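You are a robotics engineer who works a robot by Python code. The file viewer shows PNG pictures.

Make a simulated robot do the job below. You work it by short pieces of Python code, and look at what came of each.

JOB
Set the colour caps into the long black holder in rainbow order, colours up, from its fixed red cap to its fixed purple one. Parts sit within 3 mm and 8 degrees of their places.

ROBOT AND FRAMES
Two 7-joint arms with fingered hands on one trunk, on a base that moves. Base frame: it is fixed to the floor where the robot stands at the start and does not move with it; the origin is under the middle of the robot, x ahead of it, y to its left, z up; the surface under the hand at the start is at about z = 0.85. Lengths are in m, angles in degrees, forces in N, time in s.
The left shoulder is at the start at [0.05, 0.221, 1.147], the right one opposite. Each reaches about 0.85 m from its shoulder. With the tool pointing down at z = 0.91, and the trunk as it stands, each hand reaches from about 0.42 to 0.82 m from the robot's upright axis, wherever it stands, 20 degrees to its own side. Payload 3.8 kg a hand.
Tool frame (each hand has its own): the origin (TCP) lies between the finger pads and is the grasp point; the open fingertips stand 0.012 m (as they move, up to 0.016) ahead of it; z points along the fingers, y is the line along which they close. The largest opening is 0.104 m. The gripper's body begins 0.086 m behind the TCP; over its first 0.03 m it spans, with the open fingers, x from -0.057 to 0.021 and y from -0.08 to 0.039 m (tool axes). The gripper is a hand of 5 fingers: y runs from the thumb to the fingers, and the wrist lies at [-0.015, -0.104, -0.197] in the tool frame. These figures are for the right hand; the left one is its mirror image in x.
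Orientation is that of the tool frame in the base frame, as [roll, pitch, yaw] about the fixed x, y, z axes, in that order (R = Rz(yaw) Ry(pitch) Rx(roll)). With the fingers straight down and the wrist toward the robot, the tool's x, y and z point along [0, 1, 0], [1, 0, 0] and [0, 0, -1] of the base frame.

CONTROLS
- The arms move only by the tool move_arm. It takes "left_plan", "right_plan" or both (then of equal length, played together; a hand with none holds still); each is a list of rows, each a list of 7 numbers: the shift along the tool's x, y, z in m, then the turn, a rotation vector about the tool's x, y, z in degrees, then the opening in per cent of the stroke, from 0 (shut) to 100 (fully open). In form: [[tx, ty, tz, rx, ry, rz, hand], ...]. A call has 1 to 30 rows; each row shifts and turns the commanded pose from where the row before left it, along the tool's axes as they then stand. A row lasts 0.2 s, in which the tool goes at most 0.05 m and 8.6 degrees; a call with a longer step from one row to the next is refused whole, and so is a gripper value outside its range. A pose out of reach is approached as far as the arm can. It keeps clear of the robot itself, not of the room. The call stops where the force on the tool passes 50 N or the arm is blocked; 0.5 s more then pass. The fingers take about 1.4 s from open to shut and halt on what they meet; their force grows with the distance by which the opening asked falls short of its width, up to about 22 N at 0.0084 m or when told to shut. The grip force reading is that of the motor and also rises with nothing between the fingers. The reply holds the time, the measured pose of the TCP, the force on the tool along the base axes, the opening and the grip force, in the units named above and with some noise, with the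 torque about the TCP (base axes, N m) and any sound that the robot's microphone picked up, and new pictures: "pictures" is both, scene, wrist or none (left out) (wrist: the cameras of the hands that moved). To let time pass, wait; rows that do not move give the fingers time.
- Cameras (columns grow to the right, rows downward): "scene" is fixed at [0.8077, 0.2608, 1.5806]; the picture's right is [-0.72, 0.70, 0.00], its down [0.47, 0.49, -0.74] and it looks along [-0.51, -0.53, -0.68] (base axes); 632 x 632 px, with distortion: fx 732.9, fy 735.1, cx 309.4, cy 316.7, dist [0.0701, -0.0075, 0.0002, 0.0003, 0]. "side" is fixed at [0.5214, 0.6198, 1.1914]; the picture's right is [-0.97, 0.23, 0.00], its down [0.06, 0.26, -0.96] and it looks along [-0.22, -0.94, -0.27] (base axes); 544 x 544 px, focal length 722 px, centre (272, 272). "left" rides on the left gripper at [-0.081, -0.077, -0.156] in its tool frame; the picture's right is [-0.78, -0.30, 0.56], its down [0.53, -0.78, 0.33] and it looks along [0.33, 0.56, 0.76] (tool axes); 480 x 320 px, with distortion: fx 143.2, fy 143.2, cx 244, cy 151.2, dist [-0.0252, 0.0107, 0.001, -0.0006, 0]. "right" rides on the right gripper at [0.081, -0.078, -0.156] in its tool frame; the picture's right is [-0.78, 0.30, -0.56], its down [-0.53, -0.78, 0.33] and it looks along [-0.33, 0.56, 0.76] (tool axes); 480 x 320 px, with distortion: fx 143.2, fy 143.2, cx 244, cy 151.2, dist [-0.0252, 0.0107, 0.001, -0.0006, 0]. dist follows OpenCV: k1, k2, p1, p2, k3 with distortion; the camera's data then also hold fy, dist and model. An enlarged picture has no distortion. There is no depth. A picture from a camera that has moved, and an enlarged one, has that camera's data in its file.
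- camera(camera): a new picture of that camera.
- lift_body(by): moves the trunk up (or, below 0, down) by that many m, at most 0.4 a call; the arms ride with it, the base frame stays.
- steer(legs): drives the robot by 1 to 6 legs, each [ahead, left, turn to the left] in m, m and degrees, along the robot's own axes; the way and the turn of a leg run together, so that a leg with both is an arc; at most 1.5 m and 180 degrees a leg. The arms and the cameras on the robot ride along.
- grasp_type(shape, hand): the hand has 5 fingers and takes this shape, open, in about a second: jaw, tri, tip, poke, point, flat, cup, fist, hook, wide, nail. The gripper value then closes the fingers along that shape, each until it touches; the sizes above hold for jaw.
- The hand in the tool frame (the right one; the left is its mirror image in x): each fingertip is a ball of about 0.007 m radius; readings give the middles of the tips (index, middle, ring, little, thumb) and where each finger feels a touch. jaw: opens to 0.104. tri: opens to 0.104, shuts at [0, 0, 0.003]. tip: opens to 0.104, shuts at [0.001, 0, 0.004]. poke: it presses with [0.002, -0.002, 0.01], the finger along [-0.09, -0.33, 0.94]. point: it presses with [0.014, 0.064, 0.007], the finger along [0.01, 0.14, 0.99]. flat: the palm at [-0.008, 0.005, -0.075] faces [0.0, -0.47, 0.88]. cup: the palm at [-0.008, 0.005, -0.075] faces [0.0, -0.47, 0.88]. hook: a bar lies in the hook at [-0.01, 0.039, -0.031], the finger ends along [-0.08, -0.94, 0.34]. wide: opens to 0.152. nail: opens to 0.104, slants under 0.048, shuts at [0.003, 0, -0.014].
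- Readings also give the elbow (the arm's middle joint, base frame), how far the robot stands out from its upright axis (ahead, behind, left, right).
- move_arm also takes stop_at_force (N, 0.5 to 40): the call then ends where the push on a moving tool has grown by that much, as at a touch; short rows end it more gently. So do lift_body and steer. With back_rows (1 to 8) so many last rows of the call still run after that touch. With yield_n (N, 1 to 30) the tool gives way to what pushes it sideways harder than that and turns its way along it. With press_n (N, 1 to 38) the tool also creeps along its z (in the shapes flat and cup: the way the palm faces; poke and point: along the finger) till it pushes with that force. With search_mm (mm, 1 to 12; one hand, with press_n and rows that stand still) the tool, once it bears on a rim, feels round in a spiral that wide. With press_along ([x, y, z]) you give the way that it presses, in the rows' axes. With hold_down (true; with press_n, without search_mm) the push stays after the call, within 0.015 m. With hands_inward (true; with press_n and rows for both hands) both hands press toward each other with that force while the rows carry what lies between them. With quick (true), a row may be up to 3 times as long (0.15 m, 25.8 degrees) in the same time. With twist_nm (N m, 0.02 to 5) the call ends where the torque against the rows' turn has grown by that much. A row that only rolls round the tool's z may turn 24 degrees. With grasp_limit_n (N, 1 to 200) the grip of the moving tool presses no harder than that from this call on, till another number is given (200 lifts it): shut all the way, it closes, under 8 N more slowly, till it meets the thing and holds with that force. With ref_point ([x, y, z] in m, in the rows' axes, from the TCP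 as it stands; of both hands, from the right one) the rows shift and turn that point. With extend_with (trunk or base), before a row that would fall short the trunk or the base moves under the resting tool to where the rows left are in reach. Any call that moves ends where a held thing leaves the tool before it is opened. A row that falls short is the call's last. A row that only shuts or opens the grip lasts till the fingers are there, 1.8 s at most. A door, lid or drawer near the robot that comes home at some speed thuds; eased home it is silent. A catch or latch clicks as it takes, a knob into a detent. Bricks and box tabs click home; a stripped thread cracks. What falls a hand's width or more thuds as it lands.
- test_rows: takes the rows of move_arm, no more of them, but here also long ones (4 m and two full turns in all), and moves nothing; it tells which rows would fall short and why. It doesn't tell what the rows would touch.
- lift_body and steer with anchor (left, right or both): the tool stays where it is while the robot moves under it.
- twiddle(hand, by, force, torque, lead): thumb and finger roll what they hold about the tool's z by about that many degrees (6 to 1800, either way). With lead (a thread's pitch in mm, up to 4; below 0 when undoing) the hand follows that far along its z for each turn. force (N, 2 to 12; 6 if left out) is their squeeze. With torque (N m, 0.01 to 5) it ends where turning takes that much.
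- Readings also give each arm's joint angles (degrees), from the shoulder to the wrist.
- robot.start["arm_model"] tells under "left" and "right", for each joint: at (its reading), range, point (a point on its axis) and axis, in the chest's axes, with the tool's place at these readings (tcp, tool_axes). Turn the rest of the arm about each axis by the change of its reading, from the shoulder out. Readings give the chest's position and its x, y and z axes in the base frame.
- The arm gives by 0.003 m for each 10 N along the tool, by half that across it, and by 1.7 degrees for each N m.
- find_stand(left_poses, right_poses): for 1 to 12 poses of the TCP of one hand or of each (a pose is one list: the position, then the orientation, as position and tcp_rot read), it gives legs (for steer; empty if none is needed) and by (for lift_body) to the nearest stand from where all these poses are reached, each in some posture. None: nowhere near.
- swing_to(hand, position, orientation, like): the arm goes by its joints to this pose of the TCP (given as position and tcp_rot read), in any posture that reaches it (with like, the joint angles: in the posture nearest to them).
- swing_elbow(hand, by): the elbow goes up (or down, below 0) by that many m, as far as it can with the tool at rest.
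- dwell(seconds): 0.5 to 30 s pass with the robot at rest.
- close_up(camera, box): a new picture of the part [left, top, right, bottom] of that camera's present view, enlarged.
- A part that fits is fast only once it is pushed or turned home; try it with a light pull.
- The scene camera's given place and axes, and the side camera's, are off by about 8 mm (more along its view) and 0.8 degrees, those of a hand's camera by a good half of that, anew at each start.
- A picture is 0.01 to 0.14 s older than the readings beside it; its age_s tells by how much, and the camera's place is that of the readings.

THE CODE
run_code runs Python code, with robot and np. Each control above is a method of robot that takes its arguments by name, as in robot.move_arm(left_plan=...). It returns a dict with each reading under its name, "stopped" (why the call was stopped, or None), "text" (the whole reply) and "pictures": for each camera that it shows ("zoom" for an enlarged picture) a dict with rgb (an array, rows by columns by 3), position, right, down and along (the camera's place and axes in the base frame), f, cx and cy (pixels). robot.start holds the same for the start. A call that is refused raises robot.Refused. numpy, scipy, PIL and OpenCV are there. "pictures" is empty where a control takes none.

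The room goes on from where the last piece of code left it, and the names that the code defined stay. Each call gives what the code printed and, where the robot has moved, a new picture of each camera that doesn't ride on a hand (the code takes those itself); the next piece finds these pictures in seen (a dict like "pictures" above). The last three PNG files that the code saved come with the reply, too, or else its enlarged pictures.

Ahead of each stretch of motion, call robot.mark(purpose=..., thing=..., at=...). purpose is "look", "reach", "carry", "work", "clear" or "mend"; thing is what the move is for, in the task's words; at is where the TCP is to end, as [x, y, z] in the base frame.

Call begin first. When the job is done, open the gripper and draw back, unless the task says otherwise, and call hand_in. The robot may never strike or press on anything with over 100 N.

Request:
begin()

```text
The code runs in /workdir/runs/start0.
time_s: 0.0
left_position: [0.4239, -0.0725, 1.1815]
left_tcp_rot: [-179.9, 0.0, 90.0]
left_wrist_force: [-0.3, -0.6, -0.2]
left_moment: [-0.04, 0.01, 0.02]
left_width: 0.1039
left_grip_force: 0.1
left_shape: jaw
left_fingertips: [[-0.0055, 0.0585, 0.0034], [0.0111, 0.0593, 0.004], [0.0274, 0.0603, 0.0002], [0.0429, 0.0572, -0.0189], [-0.0002, -0.0596, 0.003]]
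left_joint angles: [111.3, 7.7, -62.6, 98.0, 67.7, -115.2, 79.6]
left_elbow: [0.3342, 0.2326, 1.2296]
right_position: [0.3239, -0.501, 1.0546]
right_tcp_rot: [180.0, 0.1, 90.0]
right_wrist_force: [-0.4, -0.2, 0.1]
right_moment: [0.0, -0.01, -0.01]
right_width: 0.1034
right_grip_force: 0.1
right_shape: jaw
right_fingertips: [[0.0058, 0.0584, 0.0032], [-0.0103, 0.0589, 0.0042], [-0.0278, 0.059, -0.0001], [-0.0438, 0.0568, -0.0182], [-0.0004, -0.0592, 0.0015]]
right_joint angles: [-7.5, 52.7, 65.6, 121.6, 74.6, -106.7, -3.2]
right_elbow: [0.0174, -0.4717, 0.9953]
trunk travel left (down, up): [-0.225, 0.231]
robot x, y, heading: [0.0012, -0.0003, -0.1]
stands out: [0.501, 0.316, 0.306, 0.563]
chest position: [0.0113, -0.0, 1.152]
chest axes: [[0.99, 0.0, -0.141], [0.0, 1.0, 0.0001], [0.141, -0.0001, 0.99]]
at 0 s; pictures: scene, side
```

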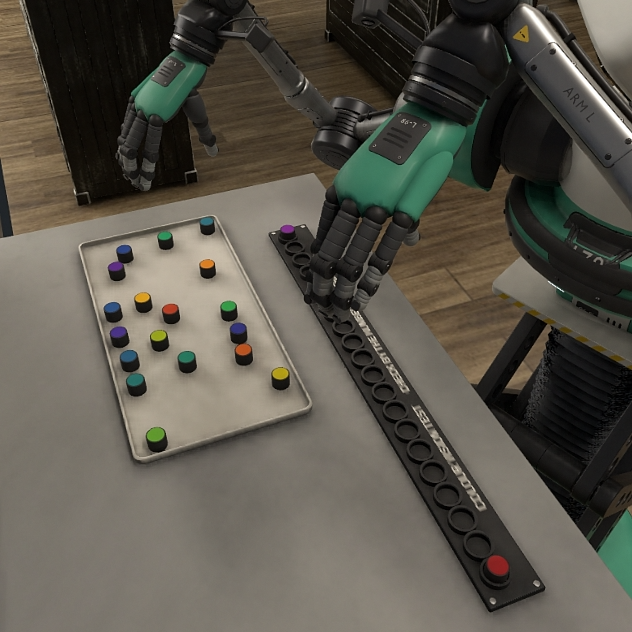

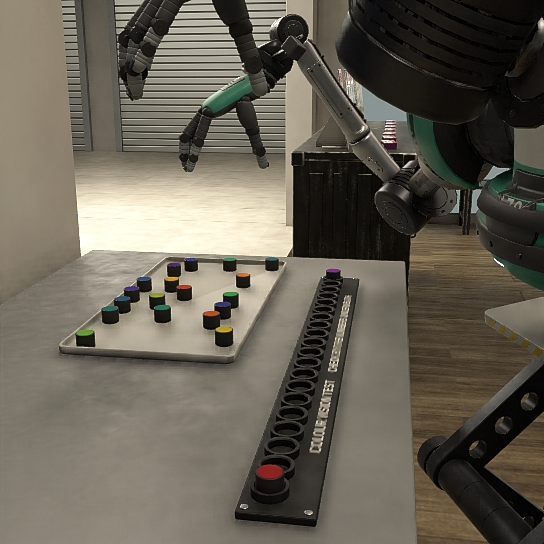

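```python
import json, pickle
print(robot.start.keys())
print(robot.start['arm_model'])
for k,p in robot.start['pictures'].items():
    print(k,{a:b for a,b in p.items() if a!='rgb'})
z1=robot.close_up(camera='scene',box=[70,200,330,470])
z2=robot.close_up(camera='side',box=[50,230,300,380])
z3=robot.close_up(camera='side',box=[200,250,420,540])
for z in (z1,z2,z3):
    p=z['pictures']['zoom']; print(p['rgb'].shape,{a:b for a,b in p.items() if a!='rgb'})
print(z1['text'])
```

```text
dict_keys(['stopped', 'text', 'time_s', 'left_position', 'left_tcp_rot', 'left_wrist_force', 'left_moment', 'left_width', 'left_grip_force', 'left_shape', 'left_fingertips', 'left_joint angles', 'left_elbow', 'right_position', 'right_tcp_rot', 'right_wrist_force', 'right_moment', 'right_width', 'right_grip_force', 'right_shape', 'right_fingertips', 'right_joint angles', 'right_elbow', 'trunk travel left (down, up)', 'robot x, y, heading', 'stands out', 'chest position', 'chest axes', 'pictures', 'arm_model'])
{'left': {'at': [111.29, 7.66, -62.63, 98.02, 67.67, -115.17, 79.56], 'range': [[-66.0, 170.0], [-23.0, 147.0], [-147.0, 147.0], [2.0, 144.0], [-164.0, 164.0], [-115.0, 115.0], [-172.0, 172.0]], 'point': [[0.0397, 0.1522, 0.0002], [0.0397, 0.2213, 0.0002], [0.1206, 0.2329, 0.0317], [0.3077, 0.2342, 0.1193], [0.3151, 0.141, 0.1755], [0.2738, -0.0575, 0.2684], [0.3128, -0.0575, 0.2296]], 'axis': [[0.0, -1.0, 0.0001], [-0.3633, 0.0001, 0.9317], [-0.9234, -0.1333, -0.36], [0.3797, -0.4558, -0.805], [0.1851, 0.89, -0.4166], [-0.6942, -0.1817, -0.6965], [-0.7083, -0.0001, 0.706]], 'slides': [False, False, False, False, False, False, False], 'tcp': [0.405, -0.0725, 0.0878], 'tool_axes': [[-0.0003, 1.0, -0.0002], [0.99, 0.0003, 0.1408], [0.1408, -0.0002, -0.99]]}, 'right': {'at': [-7.5, 52.72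, 65.56, 121.61, 74.56, -106.72, -3.15], 'range': [[-66.0, 170.0], [-23.0, 147.0], [-147.0, 147.0], [2.0, 144.0], [-164.0, 164.0], [-115.0, 115.0], [-172.0, 172.0]], 'point': [[0.0397, -0.1519, 0.0003], [0.0397, -0.2209, 0.0003], [0.0328, -0.2907, -0.0523], [0.0316, -0.4696, -0.1554], [0.0869, -0.5037, -0.0679], [0.192, -0.5155, 0.1285], [0.2309, -0.5155, 0.0897]], 'axis': [[0.0, -1.0, 0.0001], [-0.9915, 0.0, 0.1303], [-0.0789, -0.7957, -0.6005], [-0.8597, -0.2506, 0.4451], [0.4711, -0.0526, 0.8805], [-0.0388, -0.9985, -0.0388], [0.7084, -0.0001, -0.7058]], 'slides': [False, False, False, False, False, False, False], 'tcp': [0.3232, -0.5005, -0.052], 'tool_axes': [[0.0, 1.0, -0.0001], [0.99, 0.0, 0.141], [0.141, -0.0001, -0.99]]}}
scene {'position': array([0.8077, 0.2608, 1.5806]), 'right': array([-0.7178,  0.6962,  0.    ]), 'down': array([ 0.4719,  0.4866, -0.7352]), 'along': array([-0.5119, -0.5278, -0.6778]), 'f': 732.9, 'cx': 309.4, 'cy': 316.7, 'fy': 735.1, 'dist': array([ 0.0701, -0.0075,  0.0002,  0.0003,  0.    ]), 'model': 'radial', 'age_s': 0.104}
right {'position': array([ 0.2451, -0.4186,  1.2106]), 'right': array([ 0.2969, -0.7763,  0.556 ]), 'down': array([-0.7763, -0.5353, -0.3329]), 'along': array([ 0.5561, -0.3327, -0.7616]), 'f': 143.2, 'cx': 244.0, 'cy': 151.2, 'fy': 143.2, 'dist': array([-0.0252,  0.0107,  0.001 , -0.0006,  0.    ]), 'model': 'radial', 'age_s': 0.093}
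left {'position': array([ 0.3471, -0.1538,  1.3372]), 'right': array([-0.2944, -0.7769, -0.5566]), 'down': array([-0.7778,  0.5333, -0.3329]), 'along': array([ 0.5553,  0.3349, -0.7612]), 'f': 143.2, 'cx': 244.0, 'cy': 151.2, 'fy': 143.2, 'dist': array([-0.0252,  0.0107,  0.001 , -0.0006,  0.    ]), 'model': 'radial', 'age_s': 0.119}
side {'position': array([0.5214, 0.6198, 1.1914]), 'right': array([-0.974 ,  0.2263,  0.    ]), 'down': array([ 0.0601,  0.2588, -0.9641]), 'along': array([-0.2182, -0.939 , -0.2657]), 'f': 722.4, 'cx': 272.0, 'cy': 272.0, 'age_s': 0.103}
(632, 632, 3) {'position': array([0.8077, 0.2608, 1.5806]), 'right': array([-0.7178,  0.6962,  0.    ]), 'down': array([ 0.4719,  0.4866, -0.7352]), 'along': array([-0.5119, -0.5278, -0.6778]), 'f': 1725.2, 'cx': 571.5, 'cy': 273.4, 'age_s': 0.104}
(544, 544, 3) {'position': array([0.5214, 0.6198, 1.1914]), 'right': array([-0.974 ,  0.2263,  0.    ]), 'down': array([ 0.0601,  0.2588, -0.9641]), 'along': array([-0.2182, -0.939 , -0.2657]), 'f': 1571.8, 'cx': 483.1, 'cy': 200.2, 'age_s': 0.103}
(544, 544, 3) {'position': array([0.5214, 0.6198, 1.1914]), 'right': array([-0.974 ,  0.2263,  0.    ]), 'down': array([ 0.0601,  0.2588, -0.9641]), 'along': array([-0.2182, -0.939 , -0.2657]), 'f': 1355.0, 'cx': 200.7, 'cy': 41.3, 'age_s': 0.103}
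2.35 times; it has an f, cx and cy of its own
at 0 s; pictures: 002_zoom.png, 003_zoom.png, 004_zoom.png
```

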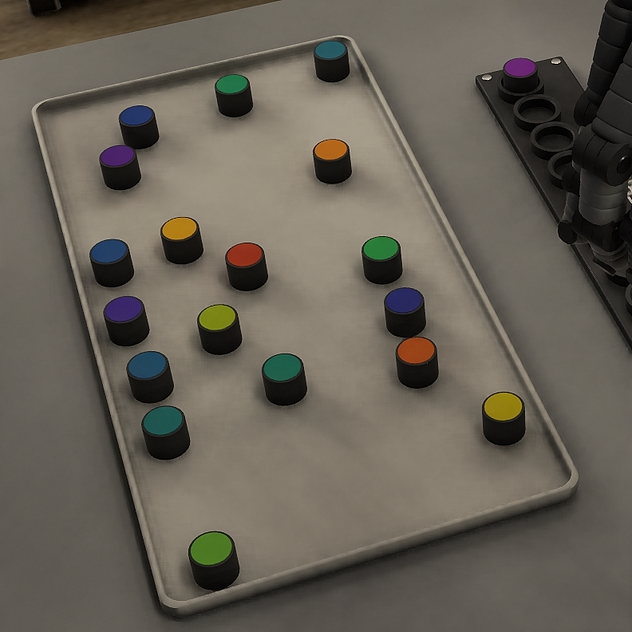

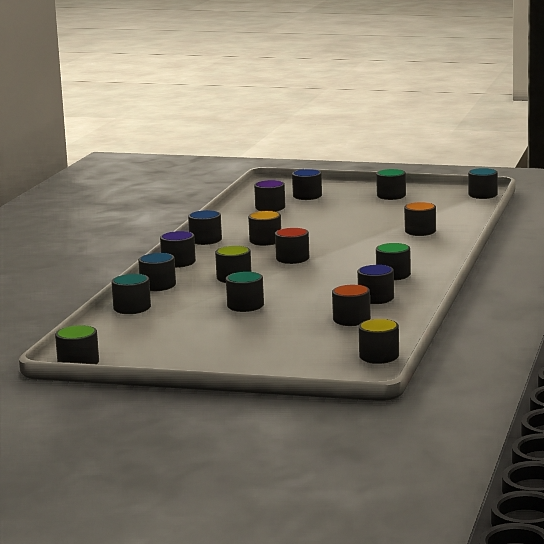

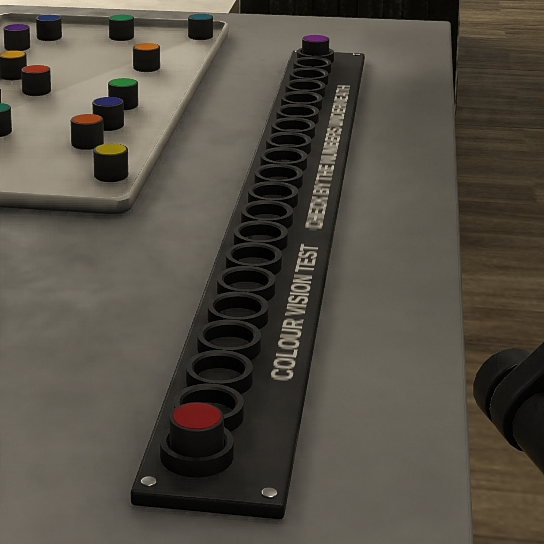

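```python
from PIL import Image
import cv2
def save(rgb,name,scale=1):
    im=Image.fromarray(np.asarray(rgb).astype(np.uint8))
    if scale!=1: im=im.resize((int(im.width*scale),int(im.height*scale)),Image.LANCZOS)
    im.save(name)
l=robot.camera(camera='left')['pictures']; r=robot.camera(camera='right')['pictures']
print(l.keys())
save(l['left']['rgb'],'l.png',2); save(r['right']['rgb'],'r.png',2)
L0=l['left']; R0=r['right']
import os; print(os.getcwd(), os.listdir('.'))
```

```text
dict_keys(['left'])
/workdir/runs/start0 ['now.json', '.link', 'r.png', '.new', '.mark', '.shown', 'l.png', 'printed.txt', 'pics']
at 0 s; pictures: l.png, r.png
```

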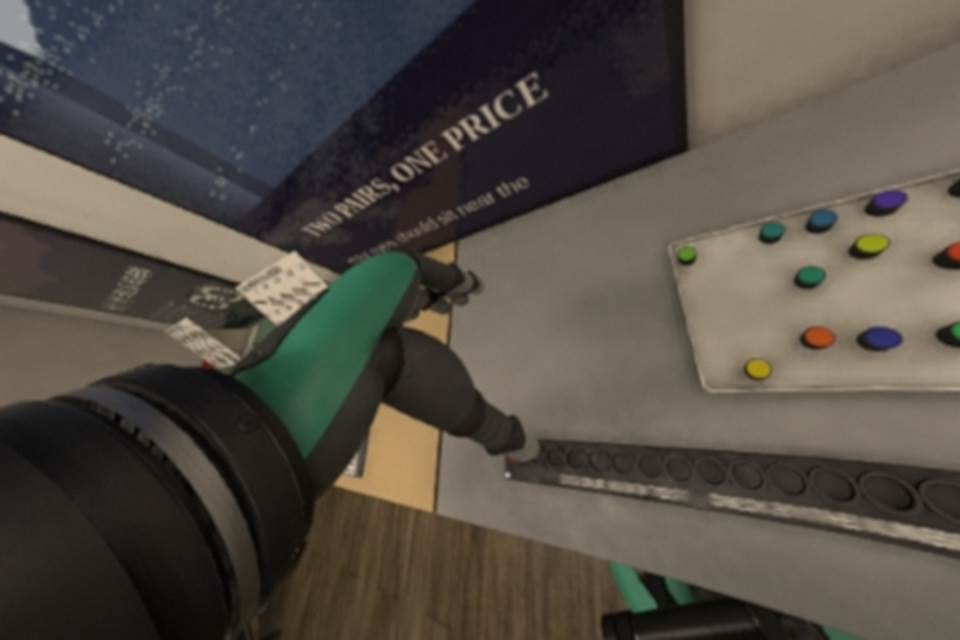

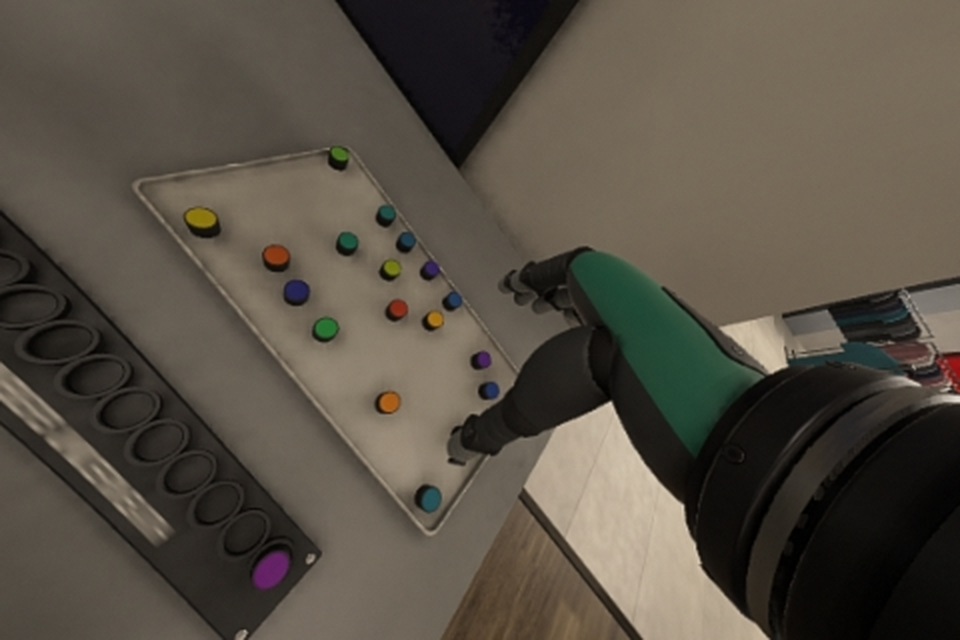

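```python
from scipy.spatial.transform import Rotation as Rot
def Rc(p): return np.array([p['right'],p['down'],p['along']],float)
def K(p): return np.array([[p['f'],0,p['cx']],[0,p.get('fy',p['f']),p['cy']],[0,0,1.]])
def proj(p,X):
    X=np.atleast_2d(np.array(X,float)); c=(X-p['position'])@Rc(p).T
    uv,_=cv2.projectPoints(c,np.zeros(3),np.zeros(3),K(p),np.array(p.get('dist',np.zeros(5)),float))
    return uv[:,0]
def norm(p,uv):
    uv=np.atleast_2d(np.array(uv,float))
    return cv2.undistortPointsIter(uv[:,None],K(p),np.array(p.get('dist',np.zeros(5)),float),None,None,(3,50,1e-9))[:,0]
def ray(p,uv):
    n=norm(p,uv); return np.c_[n,np.ones(len(n))]@Rc(p)
def onz(p,uv,z):
    d=ray(p,uv); t=(z-p['position'][2])/d[:,2]; return p['position']+d*t[:,None]
S0=robot.start['pictures']['scene']; D0=robot.start['pictures']['side']
Z1=z1['pictures']['zoom'];Z2=z2['pictures']['zoom'];Z3=z3['pictures']['zoom']
names=['cyan','green2','blue','purple','orange','amber','blue2','red','green','indigo','violet','ygreen','ored','blue3','teal1','teal2','yellow','lime']
uv1=[(331,48),(233,84),(138,116),(119,156),(331,149),(180,228),(110,251),(245,255),(381,247),(404,299),(124,307),(218,316),(416,350),(148,364),(283,366),(164,419),(503,406),(211,548)]
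uv2=[(483,172),(391,173),(307,173),(269,184),(420,206),(264,215),(204,214),(292,232),(393,247),(375,269),(177,235),(233,251),(350,290),(156,258),(244,277),(130,279),(379,326),(76,332)]
def tri(ps,uvs):
    A=np.zeros((3,3));b=np.zeros(3)
    for p,uv in zip(ps,uvs):
        d=ray(p,uv)[0]; d/=np.linalg.norm(d); M=np.eye(3)-np.outer(d,d); A+=M;b+=M@p['position']
    return np.linalg.solve(A,b)
import colorsys
for n,a,b in zip(names,uv1,uv2):
    X=tri([Z1,Z2],[a,b])
    c=Z1['rgb'][a[1]-4:a[1]+5,a[0]-6:a[0]+7].reshape(-1,3).mean(0)
    print(n,X.round(4),(proj(Z1,X)[0]-a).round(1),(proj(Z2,X)[0]-b).round(1),c.round(),np.round(np.array(colorsys.rgb_to_hsv(*(c/255)))*[360,1,1],2))
print(tri([S0,D0],[(496,566),(269,472)]),tri([S0,D0],[(287,229),(333,271)]))
```

```text
cyan [ 0.2438 -0.5632  0.8821] [-2.9  4. ] [ 3.5 -2.8] [39. 89. 99.] [189.28   0.61   0.39]
green2 [ 0.3161 -0.5776  0.8815] [-2.4  3.4] [ 2.9 -2.2] [ 34. 116.  72.] [147.59   0.71   0.46]
blue [ 0.3815 -0.5931  0.8811] [-2.1  2.9] [ 2.5 -1.8] [ 37.  54. 104.] [224.19   0.65   0.41]
purple [ 0.4142 -0.5658  0.8811] [-2.3  3.2] [ 2.7 -2. ] [ 75.  36. 104.] [273.99   0.66   0.41]
orange [ 0.3123 -0.4758  0.8816] [-2.4  3.4] [ 3.  -2.3] [179. 101.  26.] [29.46  0.85  0.7 ]
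amber [ 0.4263 -0.4802  0.8806] [-2.3  3.3] [ 2.9 -2. ] [178. 126.  22.] [39.98  0.88  0.7 ]
blue2 [ 0.4686 -0.4923  0.8805] [-2.   2.9] [ 2.6 -1.8] [ 36.  64. 101.] [214.65   0.64   0.4 ]
red [ 0.4118 -0.4327  0.8803] [-1.9  2.7] [ 2.5 -1.8] [144.  47.  27.] [10.44  0.81  0.56]
green [ 0.3493 -0.38    0.8812] [-2.4  3.4] [ 3.1 -2.3] [ 41. 123.  56.] [130.68   0.66   0.48]
indigo [ 0.3689 -0.3351  0.8812] [-2.5  3.6] [ 3.3 -2.4] [41. 40. 95.] [240.69   0.58   0.37]
violet [ 0.4898 -0.4453  0.8799] [-2.2  3.2] [ 2.9 -1.9] [ 57.  39. 105.] [256.57   0.63   0.41]
ygreen [ 0.4546 -0.4012  0.8793] [-2.4  3.5] [ 3.1 -2.2] [122. 133.  20.] [65.78  0.85  0.52]
ored [ 0.3906 -0.2985  0.8806] [-2.4  3.5] [ 3.3 -2.4] [153.  67.  25.] [19.48  0.84  0.6 ]
blue3 [ 0.5057 -0.397   0.8791] [-2.2  3.2] [ 2.9 -1.9] [34. 72. 93.] [201.83   0.64   0.37]
teal1 [ 0.4522 -0.3418  0.8797] [-2.3  3.5] [ 3.2 -2.2] [30. 95. 74.] [160.69   0.69   0.37]
teal2 [ 0.5232 -0.3553  0.8791] [-2.1  3.3] [ 2.9 -1.9] [31. 85. 79.] [173.54   0.63   0.33]
yellow [ 0.3835 -0.2327  0.8796] [-2.3  3.4] [ 3.2 -2.4] [146. 127.  16.] [51.1   0.89  0.57]
lime [ 0.5556 -0.2652  0.8779] [-1.5  2.3] [ 2.2 -1.3] [ 76. 120.  35.] [91.07  0.71  0.47]
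[0.40635619 0.11807563 0.88429674] [ 0.16870945 -0.45233592  0.88542351]
at 0 s; pictures: none, as the robot has not moved
```

```python
za=robot.close_up(camera='side',box=[225,435,320,530])['pictures']['zoom']
zb=robot.close_up(camera='scene',box=[440,505,550,615])['pictures']['zoom']
zc=robot.close_up(camera='side',box=[160,270,255,365])['pictures']['zoom']
for p in (za,zb,zc): print(p['rgb'].shape,p['f'],p['cx'],p['cy'])
```

```text
(544, 544, 3) 4136.4 269.1 -933.4
(632, 632, 3) 4253.6 -747.8 -1073.9
(544, 544, 3) 4136.4 641.3 11.5
at 0 s; pictures: 007_zoom.png, 008_zoom.png, 009_zoom.png
```

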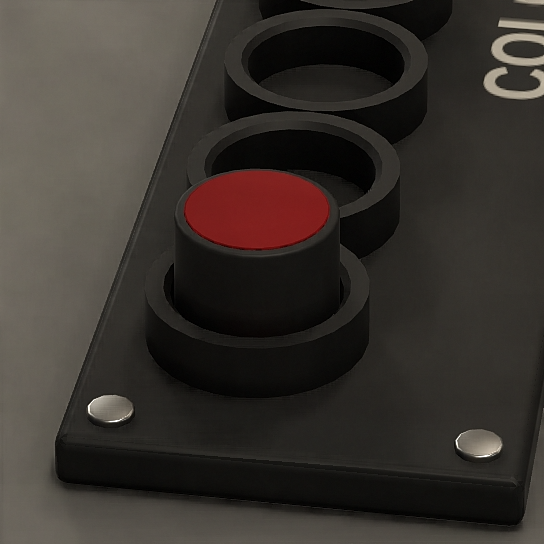

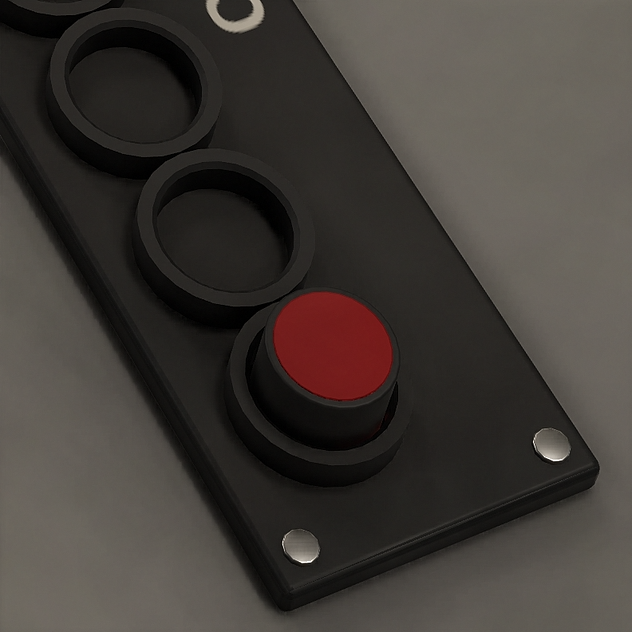

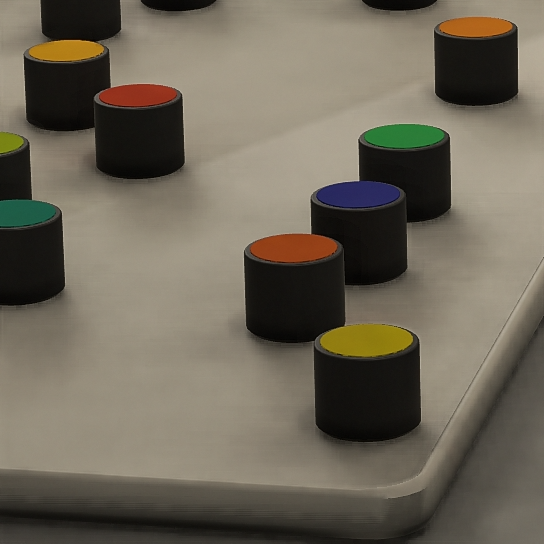

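```python
capX={n:tri([Z1,Z2],[a,b]) for n,a,b in zip(names,uv1,uv2)}
A=np.array([0.40636,0.11808,0.8843]);B=np.array([0.16871,-0.45234,0.8854])
slot=lambda i:A+(B-A)*i/19
yaw0=np.degrees(np.arctan2(*(A-B)[[1,0]])); print(yaw0)
poses=[list(slot(i))+[180,0,yaw0] for i in (1,6,12,18)]+[list(capX[n])+[180,0,yaw0] for n in ('cyan','blue','lime','yellow','violet')]
r=robot.find_stand(right_poses=[[float(v) for v in p] for p in poses]); print(r['text'])
for p in poses:
    r=robot.find_stand(right_poses=[[float(v) for v in p]]); print(np.round(p,3),r['text'])
```

```text
67.38227473991383
legs: [[0.0, 0.0, -15.0]]
by: 0.1
[3.9400e-01 8.8000e-02 8.8400e-01 1.8000e+02 0.0000e+00 6.7382e+01] legs: []
by: 0.0
[ 3.3100e-01 -6.2000e-02  8.8500e-01  1.8000e+02  0.0000e+00  6.7382e+01] legs: []
by: 0.0
[  0.256  -0.242   0.885 180.      0.     67.382] legs: []
by: 0.2
[  0.181  -0.422   0.885 180.      0.     67.382] legs: []
by: 0.1
[  0.244  -0.563   0.882 180.      0.     67.382] legs: []
by: 0.0
[  0.382  -0.593   0.881 180.      0.     67.382] legs: []
by: 0.0
[  0.556  -0.265   0.878 180.      0.     67.382] legs: []
by: 0.0
[  0.384  -0.233   0.88  180.      0.     67.382] legs: []
by: 0.1
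[  0.49   -0.445   0.88  180.      0.     67.382] legs: []
by: 0.0
at 0 s; pictures: scene, side
```

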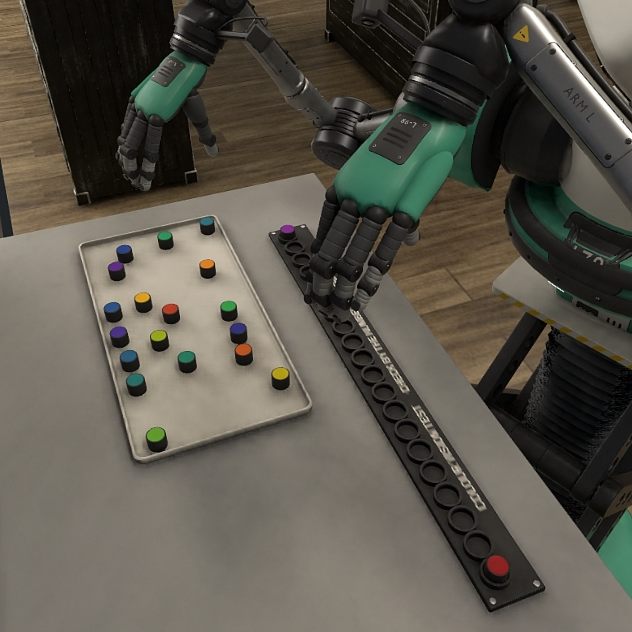

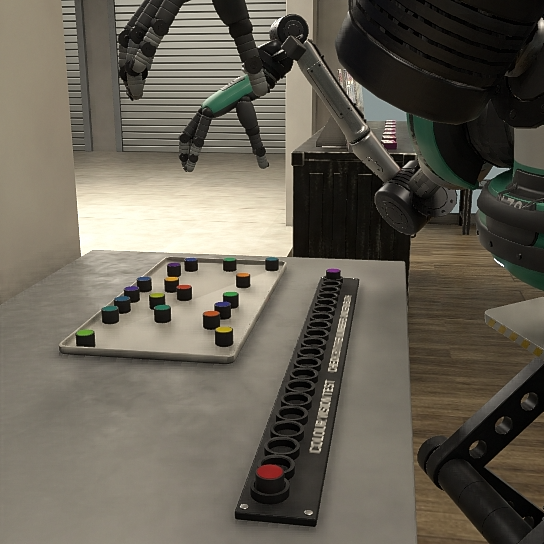

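```python
AM=robot.start['arm_model']
def fk(hand,q,full=False):
    m=AM[hand]; R=np.eye(3); t=np.zeros(3); pts=[]
    for i in range(7):
        a=np.array(m['axis'][i]); a=a/np.linalg.norm(a); p=np.array(m['point'][i])
        pts.append(R@p+t)
        Ri=Rot.from_rotvec(a*np.radians(q[i]-m['at'][i])).as_matrix()
        t=t+R@(p-Ri@p); R=R@Ri
    T=np.array(m['tool_axes']).T
    if full: return R@np.array(m['tcp'])+t,R@T,np.array(pts)
    return R@np.array(m['tcp'])+t,R@T
from scipy.optimize import least_squares
def Rtool(rpy): return Rot.from_euler('xyz',rpy,degrees=True).as_matrix()
def ik(hand,cp,cR,pos,R,q0,w=0.02):
    rg=np.array(AM[hand]['range']); mid=rg.mean(1); half=(rg[:,1]-rg[:,0])/2
    pt=cR.T@(np.array(pos)-cp); Rt=cR.T@R
    def f(q):
        p,Rr=fk(hand,q)
        return np.r_[(p-pt)*100,Rot.from_matrix(Rt.T@Rr).as_rotvec()*20,w*10*((q-mid)/half)**4]
    s=least_squares(f,np.clip(q0,rg[:,0]+1,rg[:,1]-1),bounds=(rg[:,0],rg[:,1]),x_scale=30,max_nfev=60)
    p,Rr,pts=fk(hand,s.x,True)
    return s.x,np.linalg.norm(p-pt),np.min(np.minimum(s.x-rg[:,0],rg[:,1]-s.x)),cp+cR@pts[3]
def chest(x,y,h,lift):
    Rz=Rot.from_euler('z',h,degrees=True).as_matrix()
    return np.array([x,y,0])+Rz@np.array([0.0113,0,1.152+lift]),Rz@np.array(robot.start['chest axes']).T
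q0=np.array(AM['right']['at'])
for (bk,lf,h,lift) in [(0,0,-15,0.1),(0.08,0,-22.6,0.1),(0.08,0.0,-10,0.15),(0.1,0.05,-22.6,0.15),(0.06,0.05,-22.6,0.2)]:
    xy=-bk*np.array([0.923,-0.385])+lf*np.array([0.385,0.923])
    cp,cR=chest(*xy,h,lift); print(bk,lf,h,lift)
    for p in poses:
        q,e,m,el=ik('right',cp,cR,p[:3],Rtool(p[3:]),np.array([30,40,30,90,60,-80,0.]))
        q2,e2,m2,el=ik('right',cp,cR,np.array(p[:3])+[0,0,0.05],Rtool(p[3:]),q)
        print('  ',np.round(p[:2],2),q.round(),round(e,4),round(m),round(m2),el.round(2))
```

```text
0 0 -15 0.1
   [0.39 0.09] [  53.  -10.  -86.   89.    7. -104.   93.] 0.0 11 10 [ 0.28 -0.21  1.2 ]
   [ 0.33 -0.06] [ -3.  -2. -49. 124. -38. -92.  44.] 0.0 20 16 [-0.02 -0.16  0.96]
   [ 0.26 -0.24] [ -4.  48. -35. 144.  -4. -86.  63.] 0.0159 0 0 [-0.08 -0.19  0.96]
   [ 0.18 -0.42] [-36.   7.  34. 144.  32. -68.  -7.] 0.0 0 0 [-0.17 -0.26  1.01]
   [ 0.24 -0.56] [-18.  31.  36. 115.  45. -68.  -7.] 0.0 29 24 [-0.14 -0.39  1.04]
   [ 0.38 -0.59] [ 11.  47.   5.  91.  44. -61.   6.] 0.0 53 48 [-0.04 -0.49  1.13]
   [ 0.56 -0.27] [ 65.  32. -74.  87.  29. -69.  67.] 0.0 46 44 [ 0.18 -0.43  1.15]
   [ 0.38 -0.23] [  5.  16. -25. 126.  -9. -86.  36.] 0.0 18 13 [ 0.01 -0.27  0.96]
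   [ 0.49 -0.45] [ 30.  36. -19.  93.  24. -68.  27.] 0.0 47 45 [ 0.06 -0.46  1.08]
0.08 0 -22.6 0.1
   [0.39 0.09] [ 67. -16. -92.  73.  22. -89.  91.] 0.0 7 7 [ 0.17 -0.19  1.16]
   [ 0.33 -0.06] [ 24.   3. -55. 109. -15. -94.  53.] 0.0 21 14 [-0.01 -0.2   0.97]
   [ 0.26 -0.24] [  7.  30. -30. 131.   2. -84.  41.] 0.0 13 8 [-0.08 -0.44  1.1 ]
   [ 0.18 -0.42] [-17.  47.   9. 129.  32. -64.  24.] 0.0 15 11 [-0.25 -0.4   1.1 ]
   [ 0.24 -0.56] [ 11.  47.   2.  96.  46. -62.   3.] 0.0 48 44 [-0.18 -0.45  1.13]
   [ 0.38 -0.59] [ 48.  35. -20.  60.  42. -57.  -3.] 0.0 58 55 [-0.02 -0.43  1.11]
   [ 0.56 -0.27] [ 73.   7. -74.  47.  36. -55.  49.] 0.0 30 33 [ 0.14 -0.32  1.16]
   [ 0.38 -0.23] [ 39.  26. -50. 104.  12. -80.  52.] 0.0 35 33 [ 0.02 -0.4   1.09]
   [ 0.49 -0.45] [ 63.  27. -53.  57.  39. -54.  26.] 0.0 50 54 [ 0.06 -0.4   1.14]
0.08 0.0 -10 0.15
   [0.39 0.09] [ 64.  -3. -92.  79.  20. -89.  99.] 0.0 20 20 [ 0.21 -0.2   1.19]
   [ 0.33 -0.06] [  9.   6. -42. 112. -25. -87.  52.] 0.0 28 22 [-0.03 -0.19  1.  ]
   [ 0.26 -0.24] [-15.  27. -13. 133.  -5. -73.  42.] 0.0 11 5 [-0.13 -0.37  1.07]
   [ 0.18 -0.42] [-27.  13.  30. 128.  28. -63.  -1.] 0.0 16 9 [-0.21 -0.27  1.05]
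   [ 0.24 -0.56] [ -9.  34.  29.  98.  42. -60.  -8.] 0.0 46 41 [-0.15 -0.39  1.09]
   [ 0.38 -0.59] [ 25.  38.   7.  67.  38. -56.  -8.] 0.0 59 57 [-0.02 -0.43  1.12]
   [ 0.56 -0.27] [ 51.  18. -43.  62.  15. -60.  44.] 0.0 41 48 [ 0.14 -0.34  1.14]
   [ 0.38 -0.23] [ 23.  36. -38. 109.   7. -75.  57.] 0.0 35 29 [ 0.02 -0.41  1.12]
   [ 0.49 -0.45] [ 39.  32. -19.  68.  25. -56.  20.] 0.0 55 54 [ 0.06 -0.39  1.12]
0.1 0.05 -22.6 0.15
   [0.39 0.09] [ 53.  -7. -83.  77.   7. -86.  83.] 0.0 16 17 [ 0.15 -0.18  1.17]
   [ 0.33 -0.06] [ 22.  12. -52. 107. -11. -84.  54.] 0.0 31 24 [-0.04 -0.19  1.02]
   [ 0.26 -0.24] [  3.  34. -24. 123.   6. -71.  38.] 0.0 21 15 [-0.15 -0.34  1.09]
   [ 0.18 -0.42] [-13.  38.  11. 115.  35. -59.   8.] 0.0 29 23 [-0.24 -0.33  1.11]
   [ 0.24 -0.56] [ 18.  40.   4.  78.  46. -57. -13.] 0.0 58 58 [-0.15 -0.38  1.13]
   [ 0.38 -0.59] [ 62.  26. -12.  23.  42. -45. -28.] 0.0 21 38 [ 0.02 -0.36  1.16]
   [ 0.56 -0.27] [ 70.   2. -65.  29.  35. -44.  36.] 0.0 25 33 [ 0.13 -0.26  1.19]
   [ 0.38 -0.23] [ 31.  26. -40.  97.  10. -70.  43.] 0.0 45 41 [-0.02 -0.34  1.1 ]
   [ 0.49 -0.45] [ 64.  17. -40.  32.  39. -43.   6.] 0.0 30 42 [ 0.07 -0.33  1.17]
0.06 0.05 -22.6 0.2
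   [0.39 0.09] [ 40.  -8. -80.  76.  -6. -83.  81.] 0.0 15 17 [ 0.14 -0.18  1.15]
   [ 0.33 -0.06] [ 13.  12. -53. 106. -19. -78.  56.] 0.0 35 30 [-0.05 -0.19  1.06]
   [ 0.26 -0.24] [ -7.  35. -25. 122.  -1. -63.  42.] 0.0 22 14 [-0.15 -0.33  1.13]
   [ 0.18 -0.42] [-18.  23.  17. 114.  31. -55.  -6.] 0.0 30 23 [-0.21 -0.24  1.1 ]
   [ 0.24 -0.56] [  9.  37.   9.  80.  46. -52. -17.] 0.0 60 57 [-0.14 -0.37  1.15]
   [ 0.38 -0.59] [ 47.  27.  -5.  38.  40. -45. -26.] 0.0 36 49 [ 0.02 -0.37  1.17]
   [ 0.56 -0.27] [ 60.   8. -61.  42.  24. -45.  43.] 0.0 31 38 [ 0.14 -0.29  1.2 ]
   [ 0.38 -0.23] [ 19.  23. -36.  99.   2. -65.  41.] 0.0 45 38 [-0.03 -0.31  1.1 ]
   [ 0.49 -0.45] [ 52.  21. -35.  44.  32. -42.  10.] 0.0 42 51 [ 0.07 -0.35  1.18]
at 0 s; pictures: none, as the robot has not moved
```

```python
order=['red','ored','orange','amber','yellow','ygreen','lime','green','green2','teal1','teal2','cyan','blue3','blue2','blue','indigo','violet','purple']
hue={}
for n,a in zip(names,uv1):
    c=Z1['rgb'][a[1]-4:a[1]+5,a[0]-6:a[0]+7].reshape(-1,3).mean(0); hue[n]=colorsys.rgb_to_hsv(*(c/255))[0]*360
hue['RED']=358; hue['PUR']=292
capX['RED']=A.copy(); capX['PUR']=B.copy()
SIZE={'scene':(632,632),'side':(544,544),'left':(480,320),'right':(480,320)}
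def zoom_at(cam,p,X,mag=6):
    u,v=proj(p,X)[0]; W,H=SIZE[cam]; w=W/mag; h=H/mag
    if not(0<u<W and 0<v<H): return None
    l=int(np.clip(u-w/2,0,W-w)); t=int(np.clip(v-h/2,0,H-h))
    return robot.close_up(camera=cam,box=[l,t,int(l+w),int(t+h)])['pictures']['zoom']
def fitcirc(P):
    A_=np.c_[2*P,np.ones(len(P))]; s=np.linalg.lstsq(A_,(P**2).sum(1),rcond=None)[0]
    c=s[:2]; r=np.sqrt(s[2]+c@c); return c,r,np.linalg.norm(P-c,axis=1)-r
def top_contour(z,n,X,maxd=0.03):
    rgb=cv2.GaussianBlur(z['rgb'].astype(np.float32),(0,0),0.8)
    hsv=cv2.cvtColor(rgb/255,cv2.COLOR_RGB2HSV)
    dh=np.abs((hsv[...,0]-hue[n]+180)%360-180)
    m=((dh<14)&(hsv[...,1]>0.42)&(hsv[...,2]>0.17)).astype(np.uint8)
    m=cv2.morphologyEx(m,cv2.MORPH_OPEN,np.ones((3,3),np.uint8))
    N,lab,st,cen=cv2.connectedComponentsWithStats(m)
    uv=proj(z,X)[0]; sc=z['f']/((X-z['position'])@z['along'])
    best=None
    for i in range(1,N):
        if st[i,4]<0.1*np.pi*(0.01*sc)**2: continue
        d=np.linalg.norm(cen[i]-uv)/sc
        if d<maxd and (best is None or d<best[0]): best=(d,i)
    if best is None: return None
    mm=(lab==best[1])
    col=np.median(rgb[mm],axis=0)
    ch=col-col.mean(); s=((rgb-rgb.mean(2,keepdims=True))@ch)/(ch@ch)
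    m2=((s>0.5)&(cv2.dilate(mm.astype(np.uint8),np.ones((7,7),np.uint8))>0)).astype(np.uint8)
    m2=cv2.morphologyEx(m2,cv2.MORPH_OPEN,np.ones((3,3),np.uint8))
    cs,_=cv2.findContours(m2,cv2.RETR_EXTERNAL,cv2.CHAIN_APPROX_NONE)
    if not cs: return None
    return max(cs,key=cv2.contourArea)[:,0].astype(float),col
def detect(z,n,X,maxd=0.03):
    t=top_contour(z,n,X,maxd)
    if t is None: return None
    c,col=t
    P=onz(z,c,X[2])[:,:2]; cc,r,res=fitcirc(P)
    uv=proj(z,np.r_[cc,X[2]])[0]
    return dict(n=n,uv=uv,nrm=norm(z,uv)[0],r=r,rms=res.std(),xy=cc,col=col,pos=np.array(z['position']),R=Rc(z),cont=c)
def tile(z,d,sz=120):
    im=z['rgb'].copy()
    c=d['cont']; 
    for u,v in c.astype(int)[::3]: im[v,u]=255
    h=int(max(np.ptp(c[:,0]),np.ptp(c[:,1]))*0.9)+4; u,v=d['uv'].astype(int)
    im=cv2.copyMakeBorder(im,h,h,h,h,cv2.BORDER_CONSTANT)
    return cv2.resize(im[v:v+2*h,u:u+2*h],(sz,sz),interpolation=cv2.INTER_AREA)
def mosaic(ts,name,cols=10):
    ts=list(ts)
    while len(ts)%cols: ts.append(np.zeros_like(ts[0]))
    save(np.vstack([np.hstack(ts[i:i+cols]) for i in range(0,len(ts),cols)]),name)
OBS=[]; tiles=[]
for cam,p in (('scene',S0),('side',D0),('right',R0),('left',L0)):
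    for n in order+['RED','PUR']:
        z=zoom_at(cam,p,capX[n])
        if z is None: continue
        d=detect(z,n,capX[n])
        if d is None: print(cam,n,'none'); continue
        d['cam']=cam; d['view']=cam+'0'; OBS.append(d); tiles.append(tile(z,d))
        print(cam,n,d['xy'].round(4),round(d['r']*1e3,2),round(d['rms']*1e3,2),round(colorsys.rgb_to_hsv(*(d['col']/255))[0]*360,1))
mosaic(tiles,'m.png')
```

```text
scene red [ 0.4094 -0.4346] 10.31 0.09 10.4
scene ored [ 0.3879 -0.2998] 10.33 0.08 19.6
scene orange [ 0.3093 -0.4774] 10.3 0.1 29.4
scene amber [ 0.4241 -0.4818] 10.3 0.09 39.9
scene yellow [ 0.381  -0.2336] 10.35 0.07 50.9
scene ygreen [ 0.4528 -0.4022] 10.34 0.09 65.9
scene lime [ 0.5542 -0.2657] 10.36 0.07 91.1
scene green [ 0.3469 -0.3809] 10.29 0.09 130.9
scene green2 [ 0.3131 -0.5804] 10.24 0.12 147.6
scene teal1 [ 0.4504 -0.3426] 10.3 0.08 161.0
scene teal2 [ 0.522  -0.3562] 10.31 0.08 173.8
scene cyan [ 0.241  -0.5647] 10.19 0.13 189.3
scene blue3 [ 0.504  -0.3981] 10.29 0.08 202.7
scene blue2 [ 0.4667 -0.4945] 10.24 0.09 214.6
scene blue [ 0.3791 -0.5965] 10.21 0.11 224.3
scene indigo [ 0.3666 -0.3358] 10.28 0.08 240.1
scene violet [ 0.4884 -0.4457] 10.28 0.08 256.4
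scene purple [ 0.4118 -0.5688] 10.25 0.1 273.9
scene RED [0.4028 0.1185] 10.4 0.05 0.6
scene PUR [ 0.1632 -0.4543] 10.27 0.12 293.4
side red [ 0.414  -0.4291] 10.24 0.2 10.5
side ored [ 0.3927 -0.2944] 10.24 0.18 19.5
side orange [ 0.3154 -0.4703] 10.18 0.25 29.2
side amber [ 0.4284 -0.4752] 10.25 0.25 39.8
side yellow [ 0.3859 -0.2309] 10.29 0.16 50.7
side ygreen [ 0.457  -0.3984] 10.18 0.25 65.9
side lime [ 0.5568 -0.2638] 10.35 0.17 90.6
side green [ 0.3524 -0.3743] 10.11 0.22 129.5
side green2 [ 0.3192 -0.5734] 10.0 0.33 145.6
side teal1 [ 0.4543 -0.3382] 10.16 0.2 158.8
side teal2 [ 0.5248 -0.3516] 10.13 0.23 171.3
side cyan [ 0.2482 -0.5571] 9.85 0.27 187.3
side blue3 [ 0.5073 -0.3938] 10.01 0.22 201.4
side blue2 [ 0.4705 -0.4872] 9.84 0.27 214.1
side blue [ 0.3844 -0.5892] 9.73 0.32 224.3
side indigo [ 0.3716 -0.329 ] 10.02 0.24 240.1
side violet [ 0.4919 -0.4397] 9.99 0.23 257.1
side purple [ 0.4165 -0.5611] 9.83 0.32 275.1
side RED [0.4067 0.1186] 10.24 0.09 1.2
side PUR [ 0.1717 -0.4496] 10.03 0.27 295.8
right red [ 0.4022 -0.4537] 10.25 0.11 10.4
right ored [ 0.3821 -0.3191] 10.3 0.09 19.2
right orange [ 0.3014 -0.4962] 10.19 0.1 28.6
right amber [ 0.4158 -0.5011] 10.21 0.13 38.6
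right yellow [ 0.3772 -0.2518] 10.35 0.09 49.1
right ygreen [ 0.4469 -0.4208] 10.28 0.12 63.7
right lime [ 0.5514 -0.2836] 10.43 0.15 88.6
right green [ 0.3402 -0.4004] 10.19 0.09 128.1
right green2 none
right teal1 [ 0.4447 -0.3618] 10.22 0.12 158.1
right teal2 [ 0.5164 -0.3753] 10.19 0.13 170.3
right cyan [ 0.2327 -0.5823] 10.03 0.11 186.3
right blue3 [ 0.4982 -0.4171] 10.15 0.14 200.8
right blue2 [ 0.458 -0.514] 10.04 0.16 214.1
right blue [ 0.3694 -0.6148] 9.97 0.13 224.6
right indigo [ 0.3599 -0.3557] 10.16 0.09 242.0
right violet [ 0.4812 -0.4653] 10.12 0.13 259.6
right purple [ 0.4023 -0.5878] 10.05 0.14 278.0
right PUR [ 0.1577 -0.4716] 10.19 0.06 299.5
left red [ 0.4074 -0.4474] 7.71 2.22 10.7
left ored [ 0.3838 -0.3154] 10.29 0.1 19.1
left yellow [ 0.3779 -0.2492] 10.26 0.09 49.2
left ygreen [ 0.4488 -0.4177] 10.32 0.09 63.8
left lime [ 0.5508 -0.2813] 10.38 0.15 88.6
left green [ 0.3458 -0.3928] 6.51 2.28 128.4
left teal1 [ 0.4462 -0.3583] 10.19 0.11 157.7
left teal2 [ 0.5176 -0.3719] 10.2 0.12 169.9
left blue3 [ 0.4996 -0.4138] 10.21 0.12 201.1
left blue2 [ 0.4657 -0.5057] 4.39 1.32 214.1
left indigo [ 0.3621 -0.3516] 10.18 0.09 241.9
left violet [ 0.4836 -0.4617] 10.23 0.1 259.6
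left RED [0.3949 0.1028] 4.59 1.69 3.2
at 0 s; pictures: m.png
```

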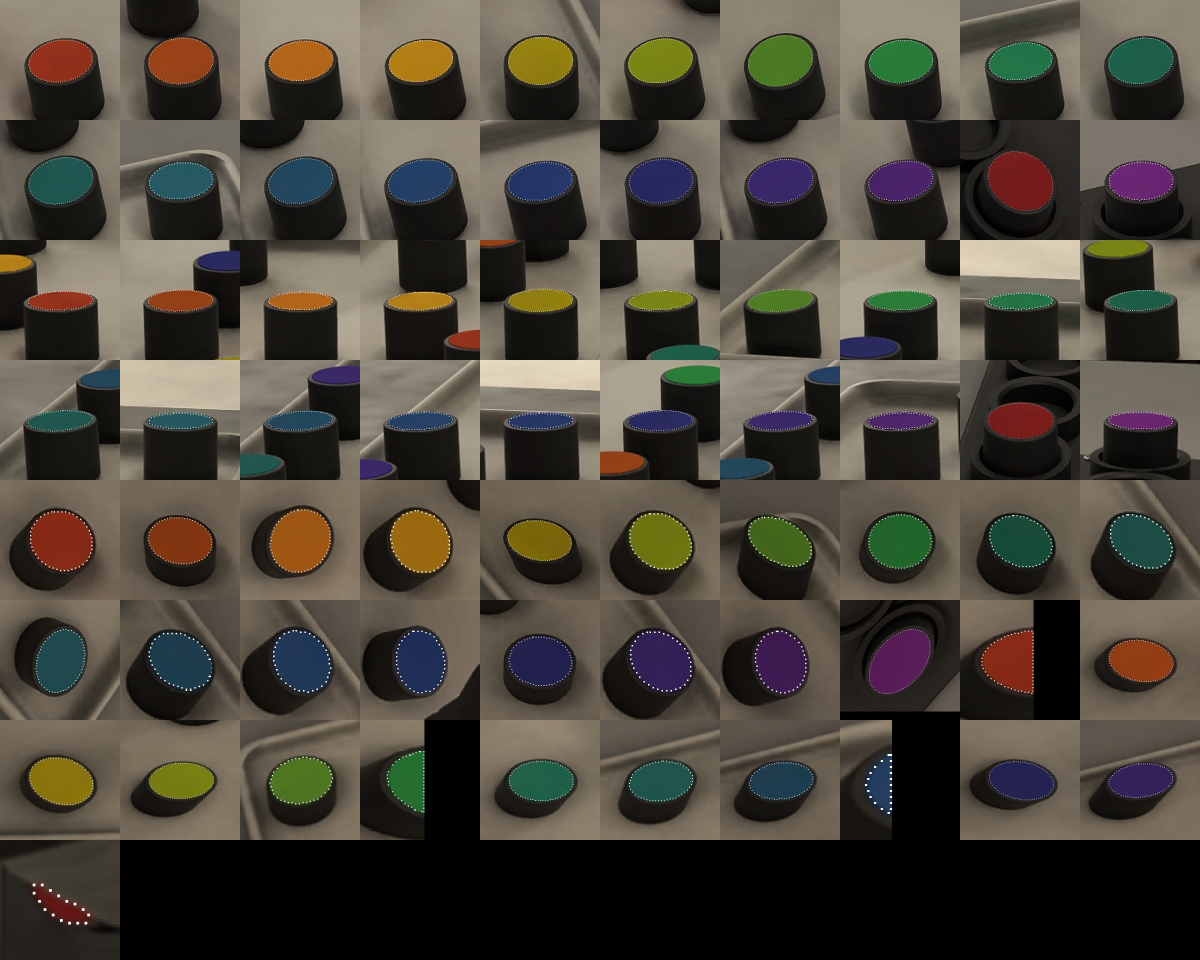

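```python
OBS=[o for o in OBS if o['rms']<0.0005]
CAMS=['scene','side','right','left']
PRI={'scene':([.006,.006,.010],0.6),'side':([.006,.006,.010],0.6),'right':([.003,.003,.004],0.35),'left':([.003,.003,.004],0.35)}
SIGN={'scene':0.7/4300,'side':0.7/4300,'right':0.5/860,'left':0.5/860}
def corr_cam(pos,R,c):
    # c: 3 shift (camera axes), 3 rot (rad, camera axes)
    return pos+c[:3]@R, Rot.from_rotvec(c[3:]).as_matrix()@R
def bundle(OBS,extra=None,verbose=True):
    ns=sorted({o['n'] for o in OBS}); views=sorted({o['view'] for o in OBS if o['cam'] in('left','right')})
    def unpack(x):
        C={c:x[6*i:6*i+6] for i,c in enumerate(CAMS)}; k=24
        V={v:x[k+6*i:k+6*i+6] for i,v in enumerate(views)}; k+=6*len(views)
        zt,zh=x[k:k+2]; k+=2
        P={n:np.r_[x[k+2*i:k+2*i+2],zh if (n in('RED','PUR') or n.startswith('in_')) else zt] for i,n in enumerate(ns)}
        return C,V,P,zt,zh
    x0=np.r_[np.zeros(24+6*len(views)),0.88,0.884,np.concatenate([capX[n][:2] for n in ns])]
    groups={}
    for o in OBS: groups.setdefault((o['cam'],o['view']),[]).append(o)
    def f(x):
        C,V,P,zt,zh=unpack(x); r=[]
        for (cam,view),os_ in groups.items():
            pos,R=corr_cam(os_[0]['pos'],os_[0]['R'],C[cam]+(V[view] if view in V else 0))
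            c=(np.array([P[o['n']] for o in os_])-pos)@R.T
            r.append(((c[:,:2]/c[:,2:]-np.array([o['nrm'] for o in os_]))/SIGN[cam]).ravel())
        for c in CAMS: r.append(np.r_[C[c][:3]/PRI[c][0],C[c][3:]/np.radians(PRI[c][1])])
        for v in views: r.append(np.r_[V[v][:3]/0.0003,V[v][3:]/np.radians(0.07)])
        if extra: r.append(extra(C,P,zt,zh))
        return np.concatenate(r)
    s=least_squares(f,x0,x_scale=1e-3,loss='soft_l1',f_scale=2.5)
    C,V,P,zt,zh=unpack(s.x)
    cov=np.linalg.inv(s.jac.T@s.jac); sd=np.sqrt(np.diag(cov)); k=24+6*len(views)
    if verbose:
        for c in CAMS: print(c,(C[c][:3]*1e3).round(1),np.degrees(C[c][3:]).round(2))
        print('z',round(zt,4),round(zh,4),'sd mm',(sd[k:k+6]*1e3).round(2),'cost',round(s.cost,1),len(s.fun))
        i=0
        for (cam,view),os_ in groups.items():
            print(view,len(os_),round(s.fun[i:i+2*len(os_)].std(),2),end='; '); i+=2*len(os_)
        print()
    return C,V,P,zt,zh
C,V,P,zt,zh=bundle(OBS)
for n in order+['RED','PUR']: print(n,P[n].round(4))
print(np.linalg.norm(P['RED']-P['PUR'])/19)
```

```text
scene [-5.2 -2.5  4.2] [-0.04  0.16 -0.28]
side [ 1.1 -2.  -6.5] [ 0.22 -0.3  -0.3 ]
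right [-1.7  0.4  1.7] [ 0.   -0.04  0.44]
left [-0.7 -0.3 -1.1] [ 0.15  0.14 -0.13]
z 0.8703 0.8743 sd mm [3.49 3.47 2.77 2.93 2.38 3.07] cost 4.7 170
scene0 20 0.15; side0 20 0.14; right0 18 0.21; left0 9 0.19; 
red [ 0.4053 -0.4547  0.8703]
ored [ 0.3839 -0.3174  0.8703]
orange [ 0.3028 -0.4992  0.8703]
amber [ 0.4198 -0.5033  0.8703]
yellow [ 0.3778 -0.2494  0.8703]
ygreen [ 0.45   -0.4209  0.8703]
lime [ 0.5535 -0.2815  0.8703]
green [ 0.3417 -0.4005  0.8703]
green2 [ 0.3063 -0.6044  0.8703]
teal1 [ 0.4475 -0.3607  0.8703]
teal2 [ 0.5201 -0.3742  0.8703]
cyan [ 0.2326 -0.5886  0.8703]
blue3 [ 0.5018 -0.4168  0.8703]
blue2 [ 0.463  -0.5163  0.8703]
blue [ 0.3735 -0.6206  0.8703]
indigo [ 0.3617 -0.3547  0.8703]
violet [ 0.4856 -0.466   0.8703]
purple [ 0.4068 -0.5926  0.8703]
RED [0.4007 0.1073 0.8743]
PUR [ 0.1549 -0.4748  0.8743]
0.03325819203387152
at 0 s; pictures: none, as the robot has not moved
```

```python
for n in P: capX[n]=P[n].copy()
slot=lambda i:capX['RED']+(capX['PUR']-capX['RED'])*i/19
yaw0=np.degrees(np.arctan2(*(capX['RED']-capX['PUR'])[[1,0]])); print(yaw0)
poses=[list(slot(i))+[180,0,yaw0] for i in (1,5,9,12,15,18)]+[list(capX[n])+[180,0,yaw0] for n in ('cyan','blue','lime','yellow','violet','teal2')]
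res=[]
for bk in (0.05,0.08,0.11):
  for lf in (-0.03,0.02):
    for h in (0,-12):
      for lift in (0.1,0.16):
        xy=-bk*np.array([0.923,-0.385])+lf*np.array([0.385,0.923])
        cp,cR=chest(*xy,h,lift); ms=[];ext=[]
        for p in poses:
            q,e,m,el=ik('right',cp,cR,np.array(p[:3])+[0,0,0.02],Rtool(p[3:]),np.array([20,30,0,100,20,-70,20.]))
            ms.append(round(m) if e<0.001 else -1); ext.append(q[3])
        res.append((min(ms),bk,lf,h,lift,ms,round(min(ext))))
for r in sorted(res,reverse=True): print(r)
```

```text
67.10842658807496
(16, 0.11, 0.02, -12, 0.16, [24, 29, 21, 16, 17, 25, 60, 39, 42, 40, 47, 49], 41)
(13, 0.11, -0.03, -12, 0.16, [13, 26, 26, 17, 15, 20, 53, 51, 35, 41, 49, 46], 39)
(11, 0.08, 0.02, -12, 0.16, [22, 28, 16, 11, 12, 20, 55, 53, 46, 34, 54, 52], 55)
(11, 0.08, -0.03, -12, 0.16, [14, 25, 21, 13, 11, 16, 47, 60, 40, 37, 52, 49], 55)
(10, 0.11, -0.03, 0, 0.16, [22, 26, 17, 10, 10, 16, 48, 62, 50, 34, 61, 56], 63)
(9, 0.11, 0.02, 0, 0.16, [22, 28, 13, 9, 12, 22, 52, 52, 52, 31, 62, 58], 54)
(8, 0.11, 0.02, -12, 0.1, [19, 21, 13, 8, 9, 18, 54, 50, 45, 33, 55, 52], 52)
(8, 0.11, -0.03, -12, 0.1, [15, 18, 18, 10, 8, 13, 46, 58, 39, 36, 55, 48], 51)
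(7, 0.05, 0.02, -12, 0.16, [19, 28, 12, 7, 8, 17, 49, 63, 48, 28, 58, 54], 66)
(7, 0.05, -0.03, -12, 0.16, [14, 25, 17, 9, 7, 12, 41, 59, 44, 32, 55, 49], 66)
(6, 0.08, -0.03, 0, 0.16, [19, 26, 13, 6, 6, 12, 43, 61, 51, 28, 58, 53], 73)
(5, 0.08, 0.02, 0, 0.16, [21, 24, 9, 5, 8, 18, 48, 60, 51, 25, 63, 56], 65)
(3, 0.08, 0.02, -12, 0.1, [14, 20, 9, 3, 4, 13, 48, 59, 48, 27, 52, 50], 64)
(3, 0.08, -0.03, -12, 0.1, [15, 18, 14, 5, 3, 8, 40, 59, 44, 30, 52, 49], 64)
(2, 0.05, -0.03, 0, 0.16, [17, 25, 10, 3, 2, 9, 38, 59, 47, 23, 57, 50], 82)
(1, 0.11, 0.02, 0, 0.1, [15, 21, 5, 1, 4, 14, 47, 58, 46, 24, 57, 50], 63)
(1, 0.11, -0.03, 0, 0.1, [17, 19, 10, 2, 1, 9, 41, 58, 46, 27, 51, 47], 71)
(1, 0.05, 0.02, 0, 0.16, [20, 21, 6, 1, 5, 15, 44, 58, 48, 20, 57, 55], 73)
(-1, 0.08, 0.02, 0, 0.1, [14, 17, 1, -1, 0, 11, 44, 58, 43, 18, 57, 49], 73)
(-1, 0.08, -0.03, 0, 0.1, [11, 18, 6, -1, -1, 4, 36, 60, 43, 21, 51, 44], 80)
(-1, 0.05, 0.02, 0, 0.1, [13, 14, -1, -1, -1, 7, 40, 52, 41, 13, 51, 50], 81)
(-1, 0.05, 0.02, -12, 0.1, [11, 21, 4, -1, 0, 9, 42, 56, 44, 21, 51, 48], 74)
(-1, 0.05, -0.03, 0, 0.1, [10, 18, 2, -1, -1, 1, 31, 52, 39, 16, 48, 42], 89)
(-1, 0.05, -0.03, -12, 0.1, [13, 18, 10, 0, -1, 4, 35, 55, 44, 25, 49, 45], 74)
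at 0 s; pictures: none, as the robot has not moved
```

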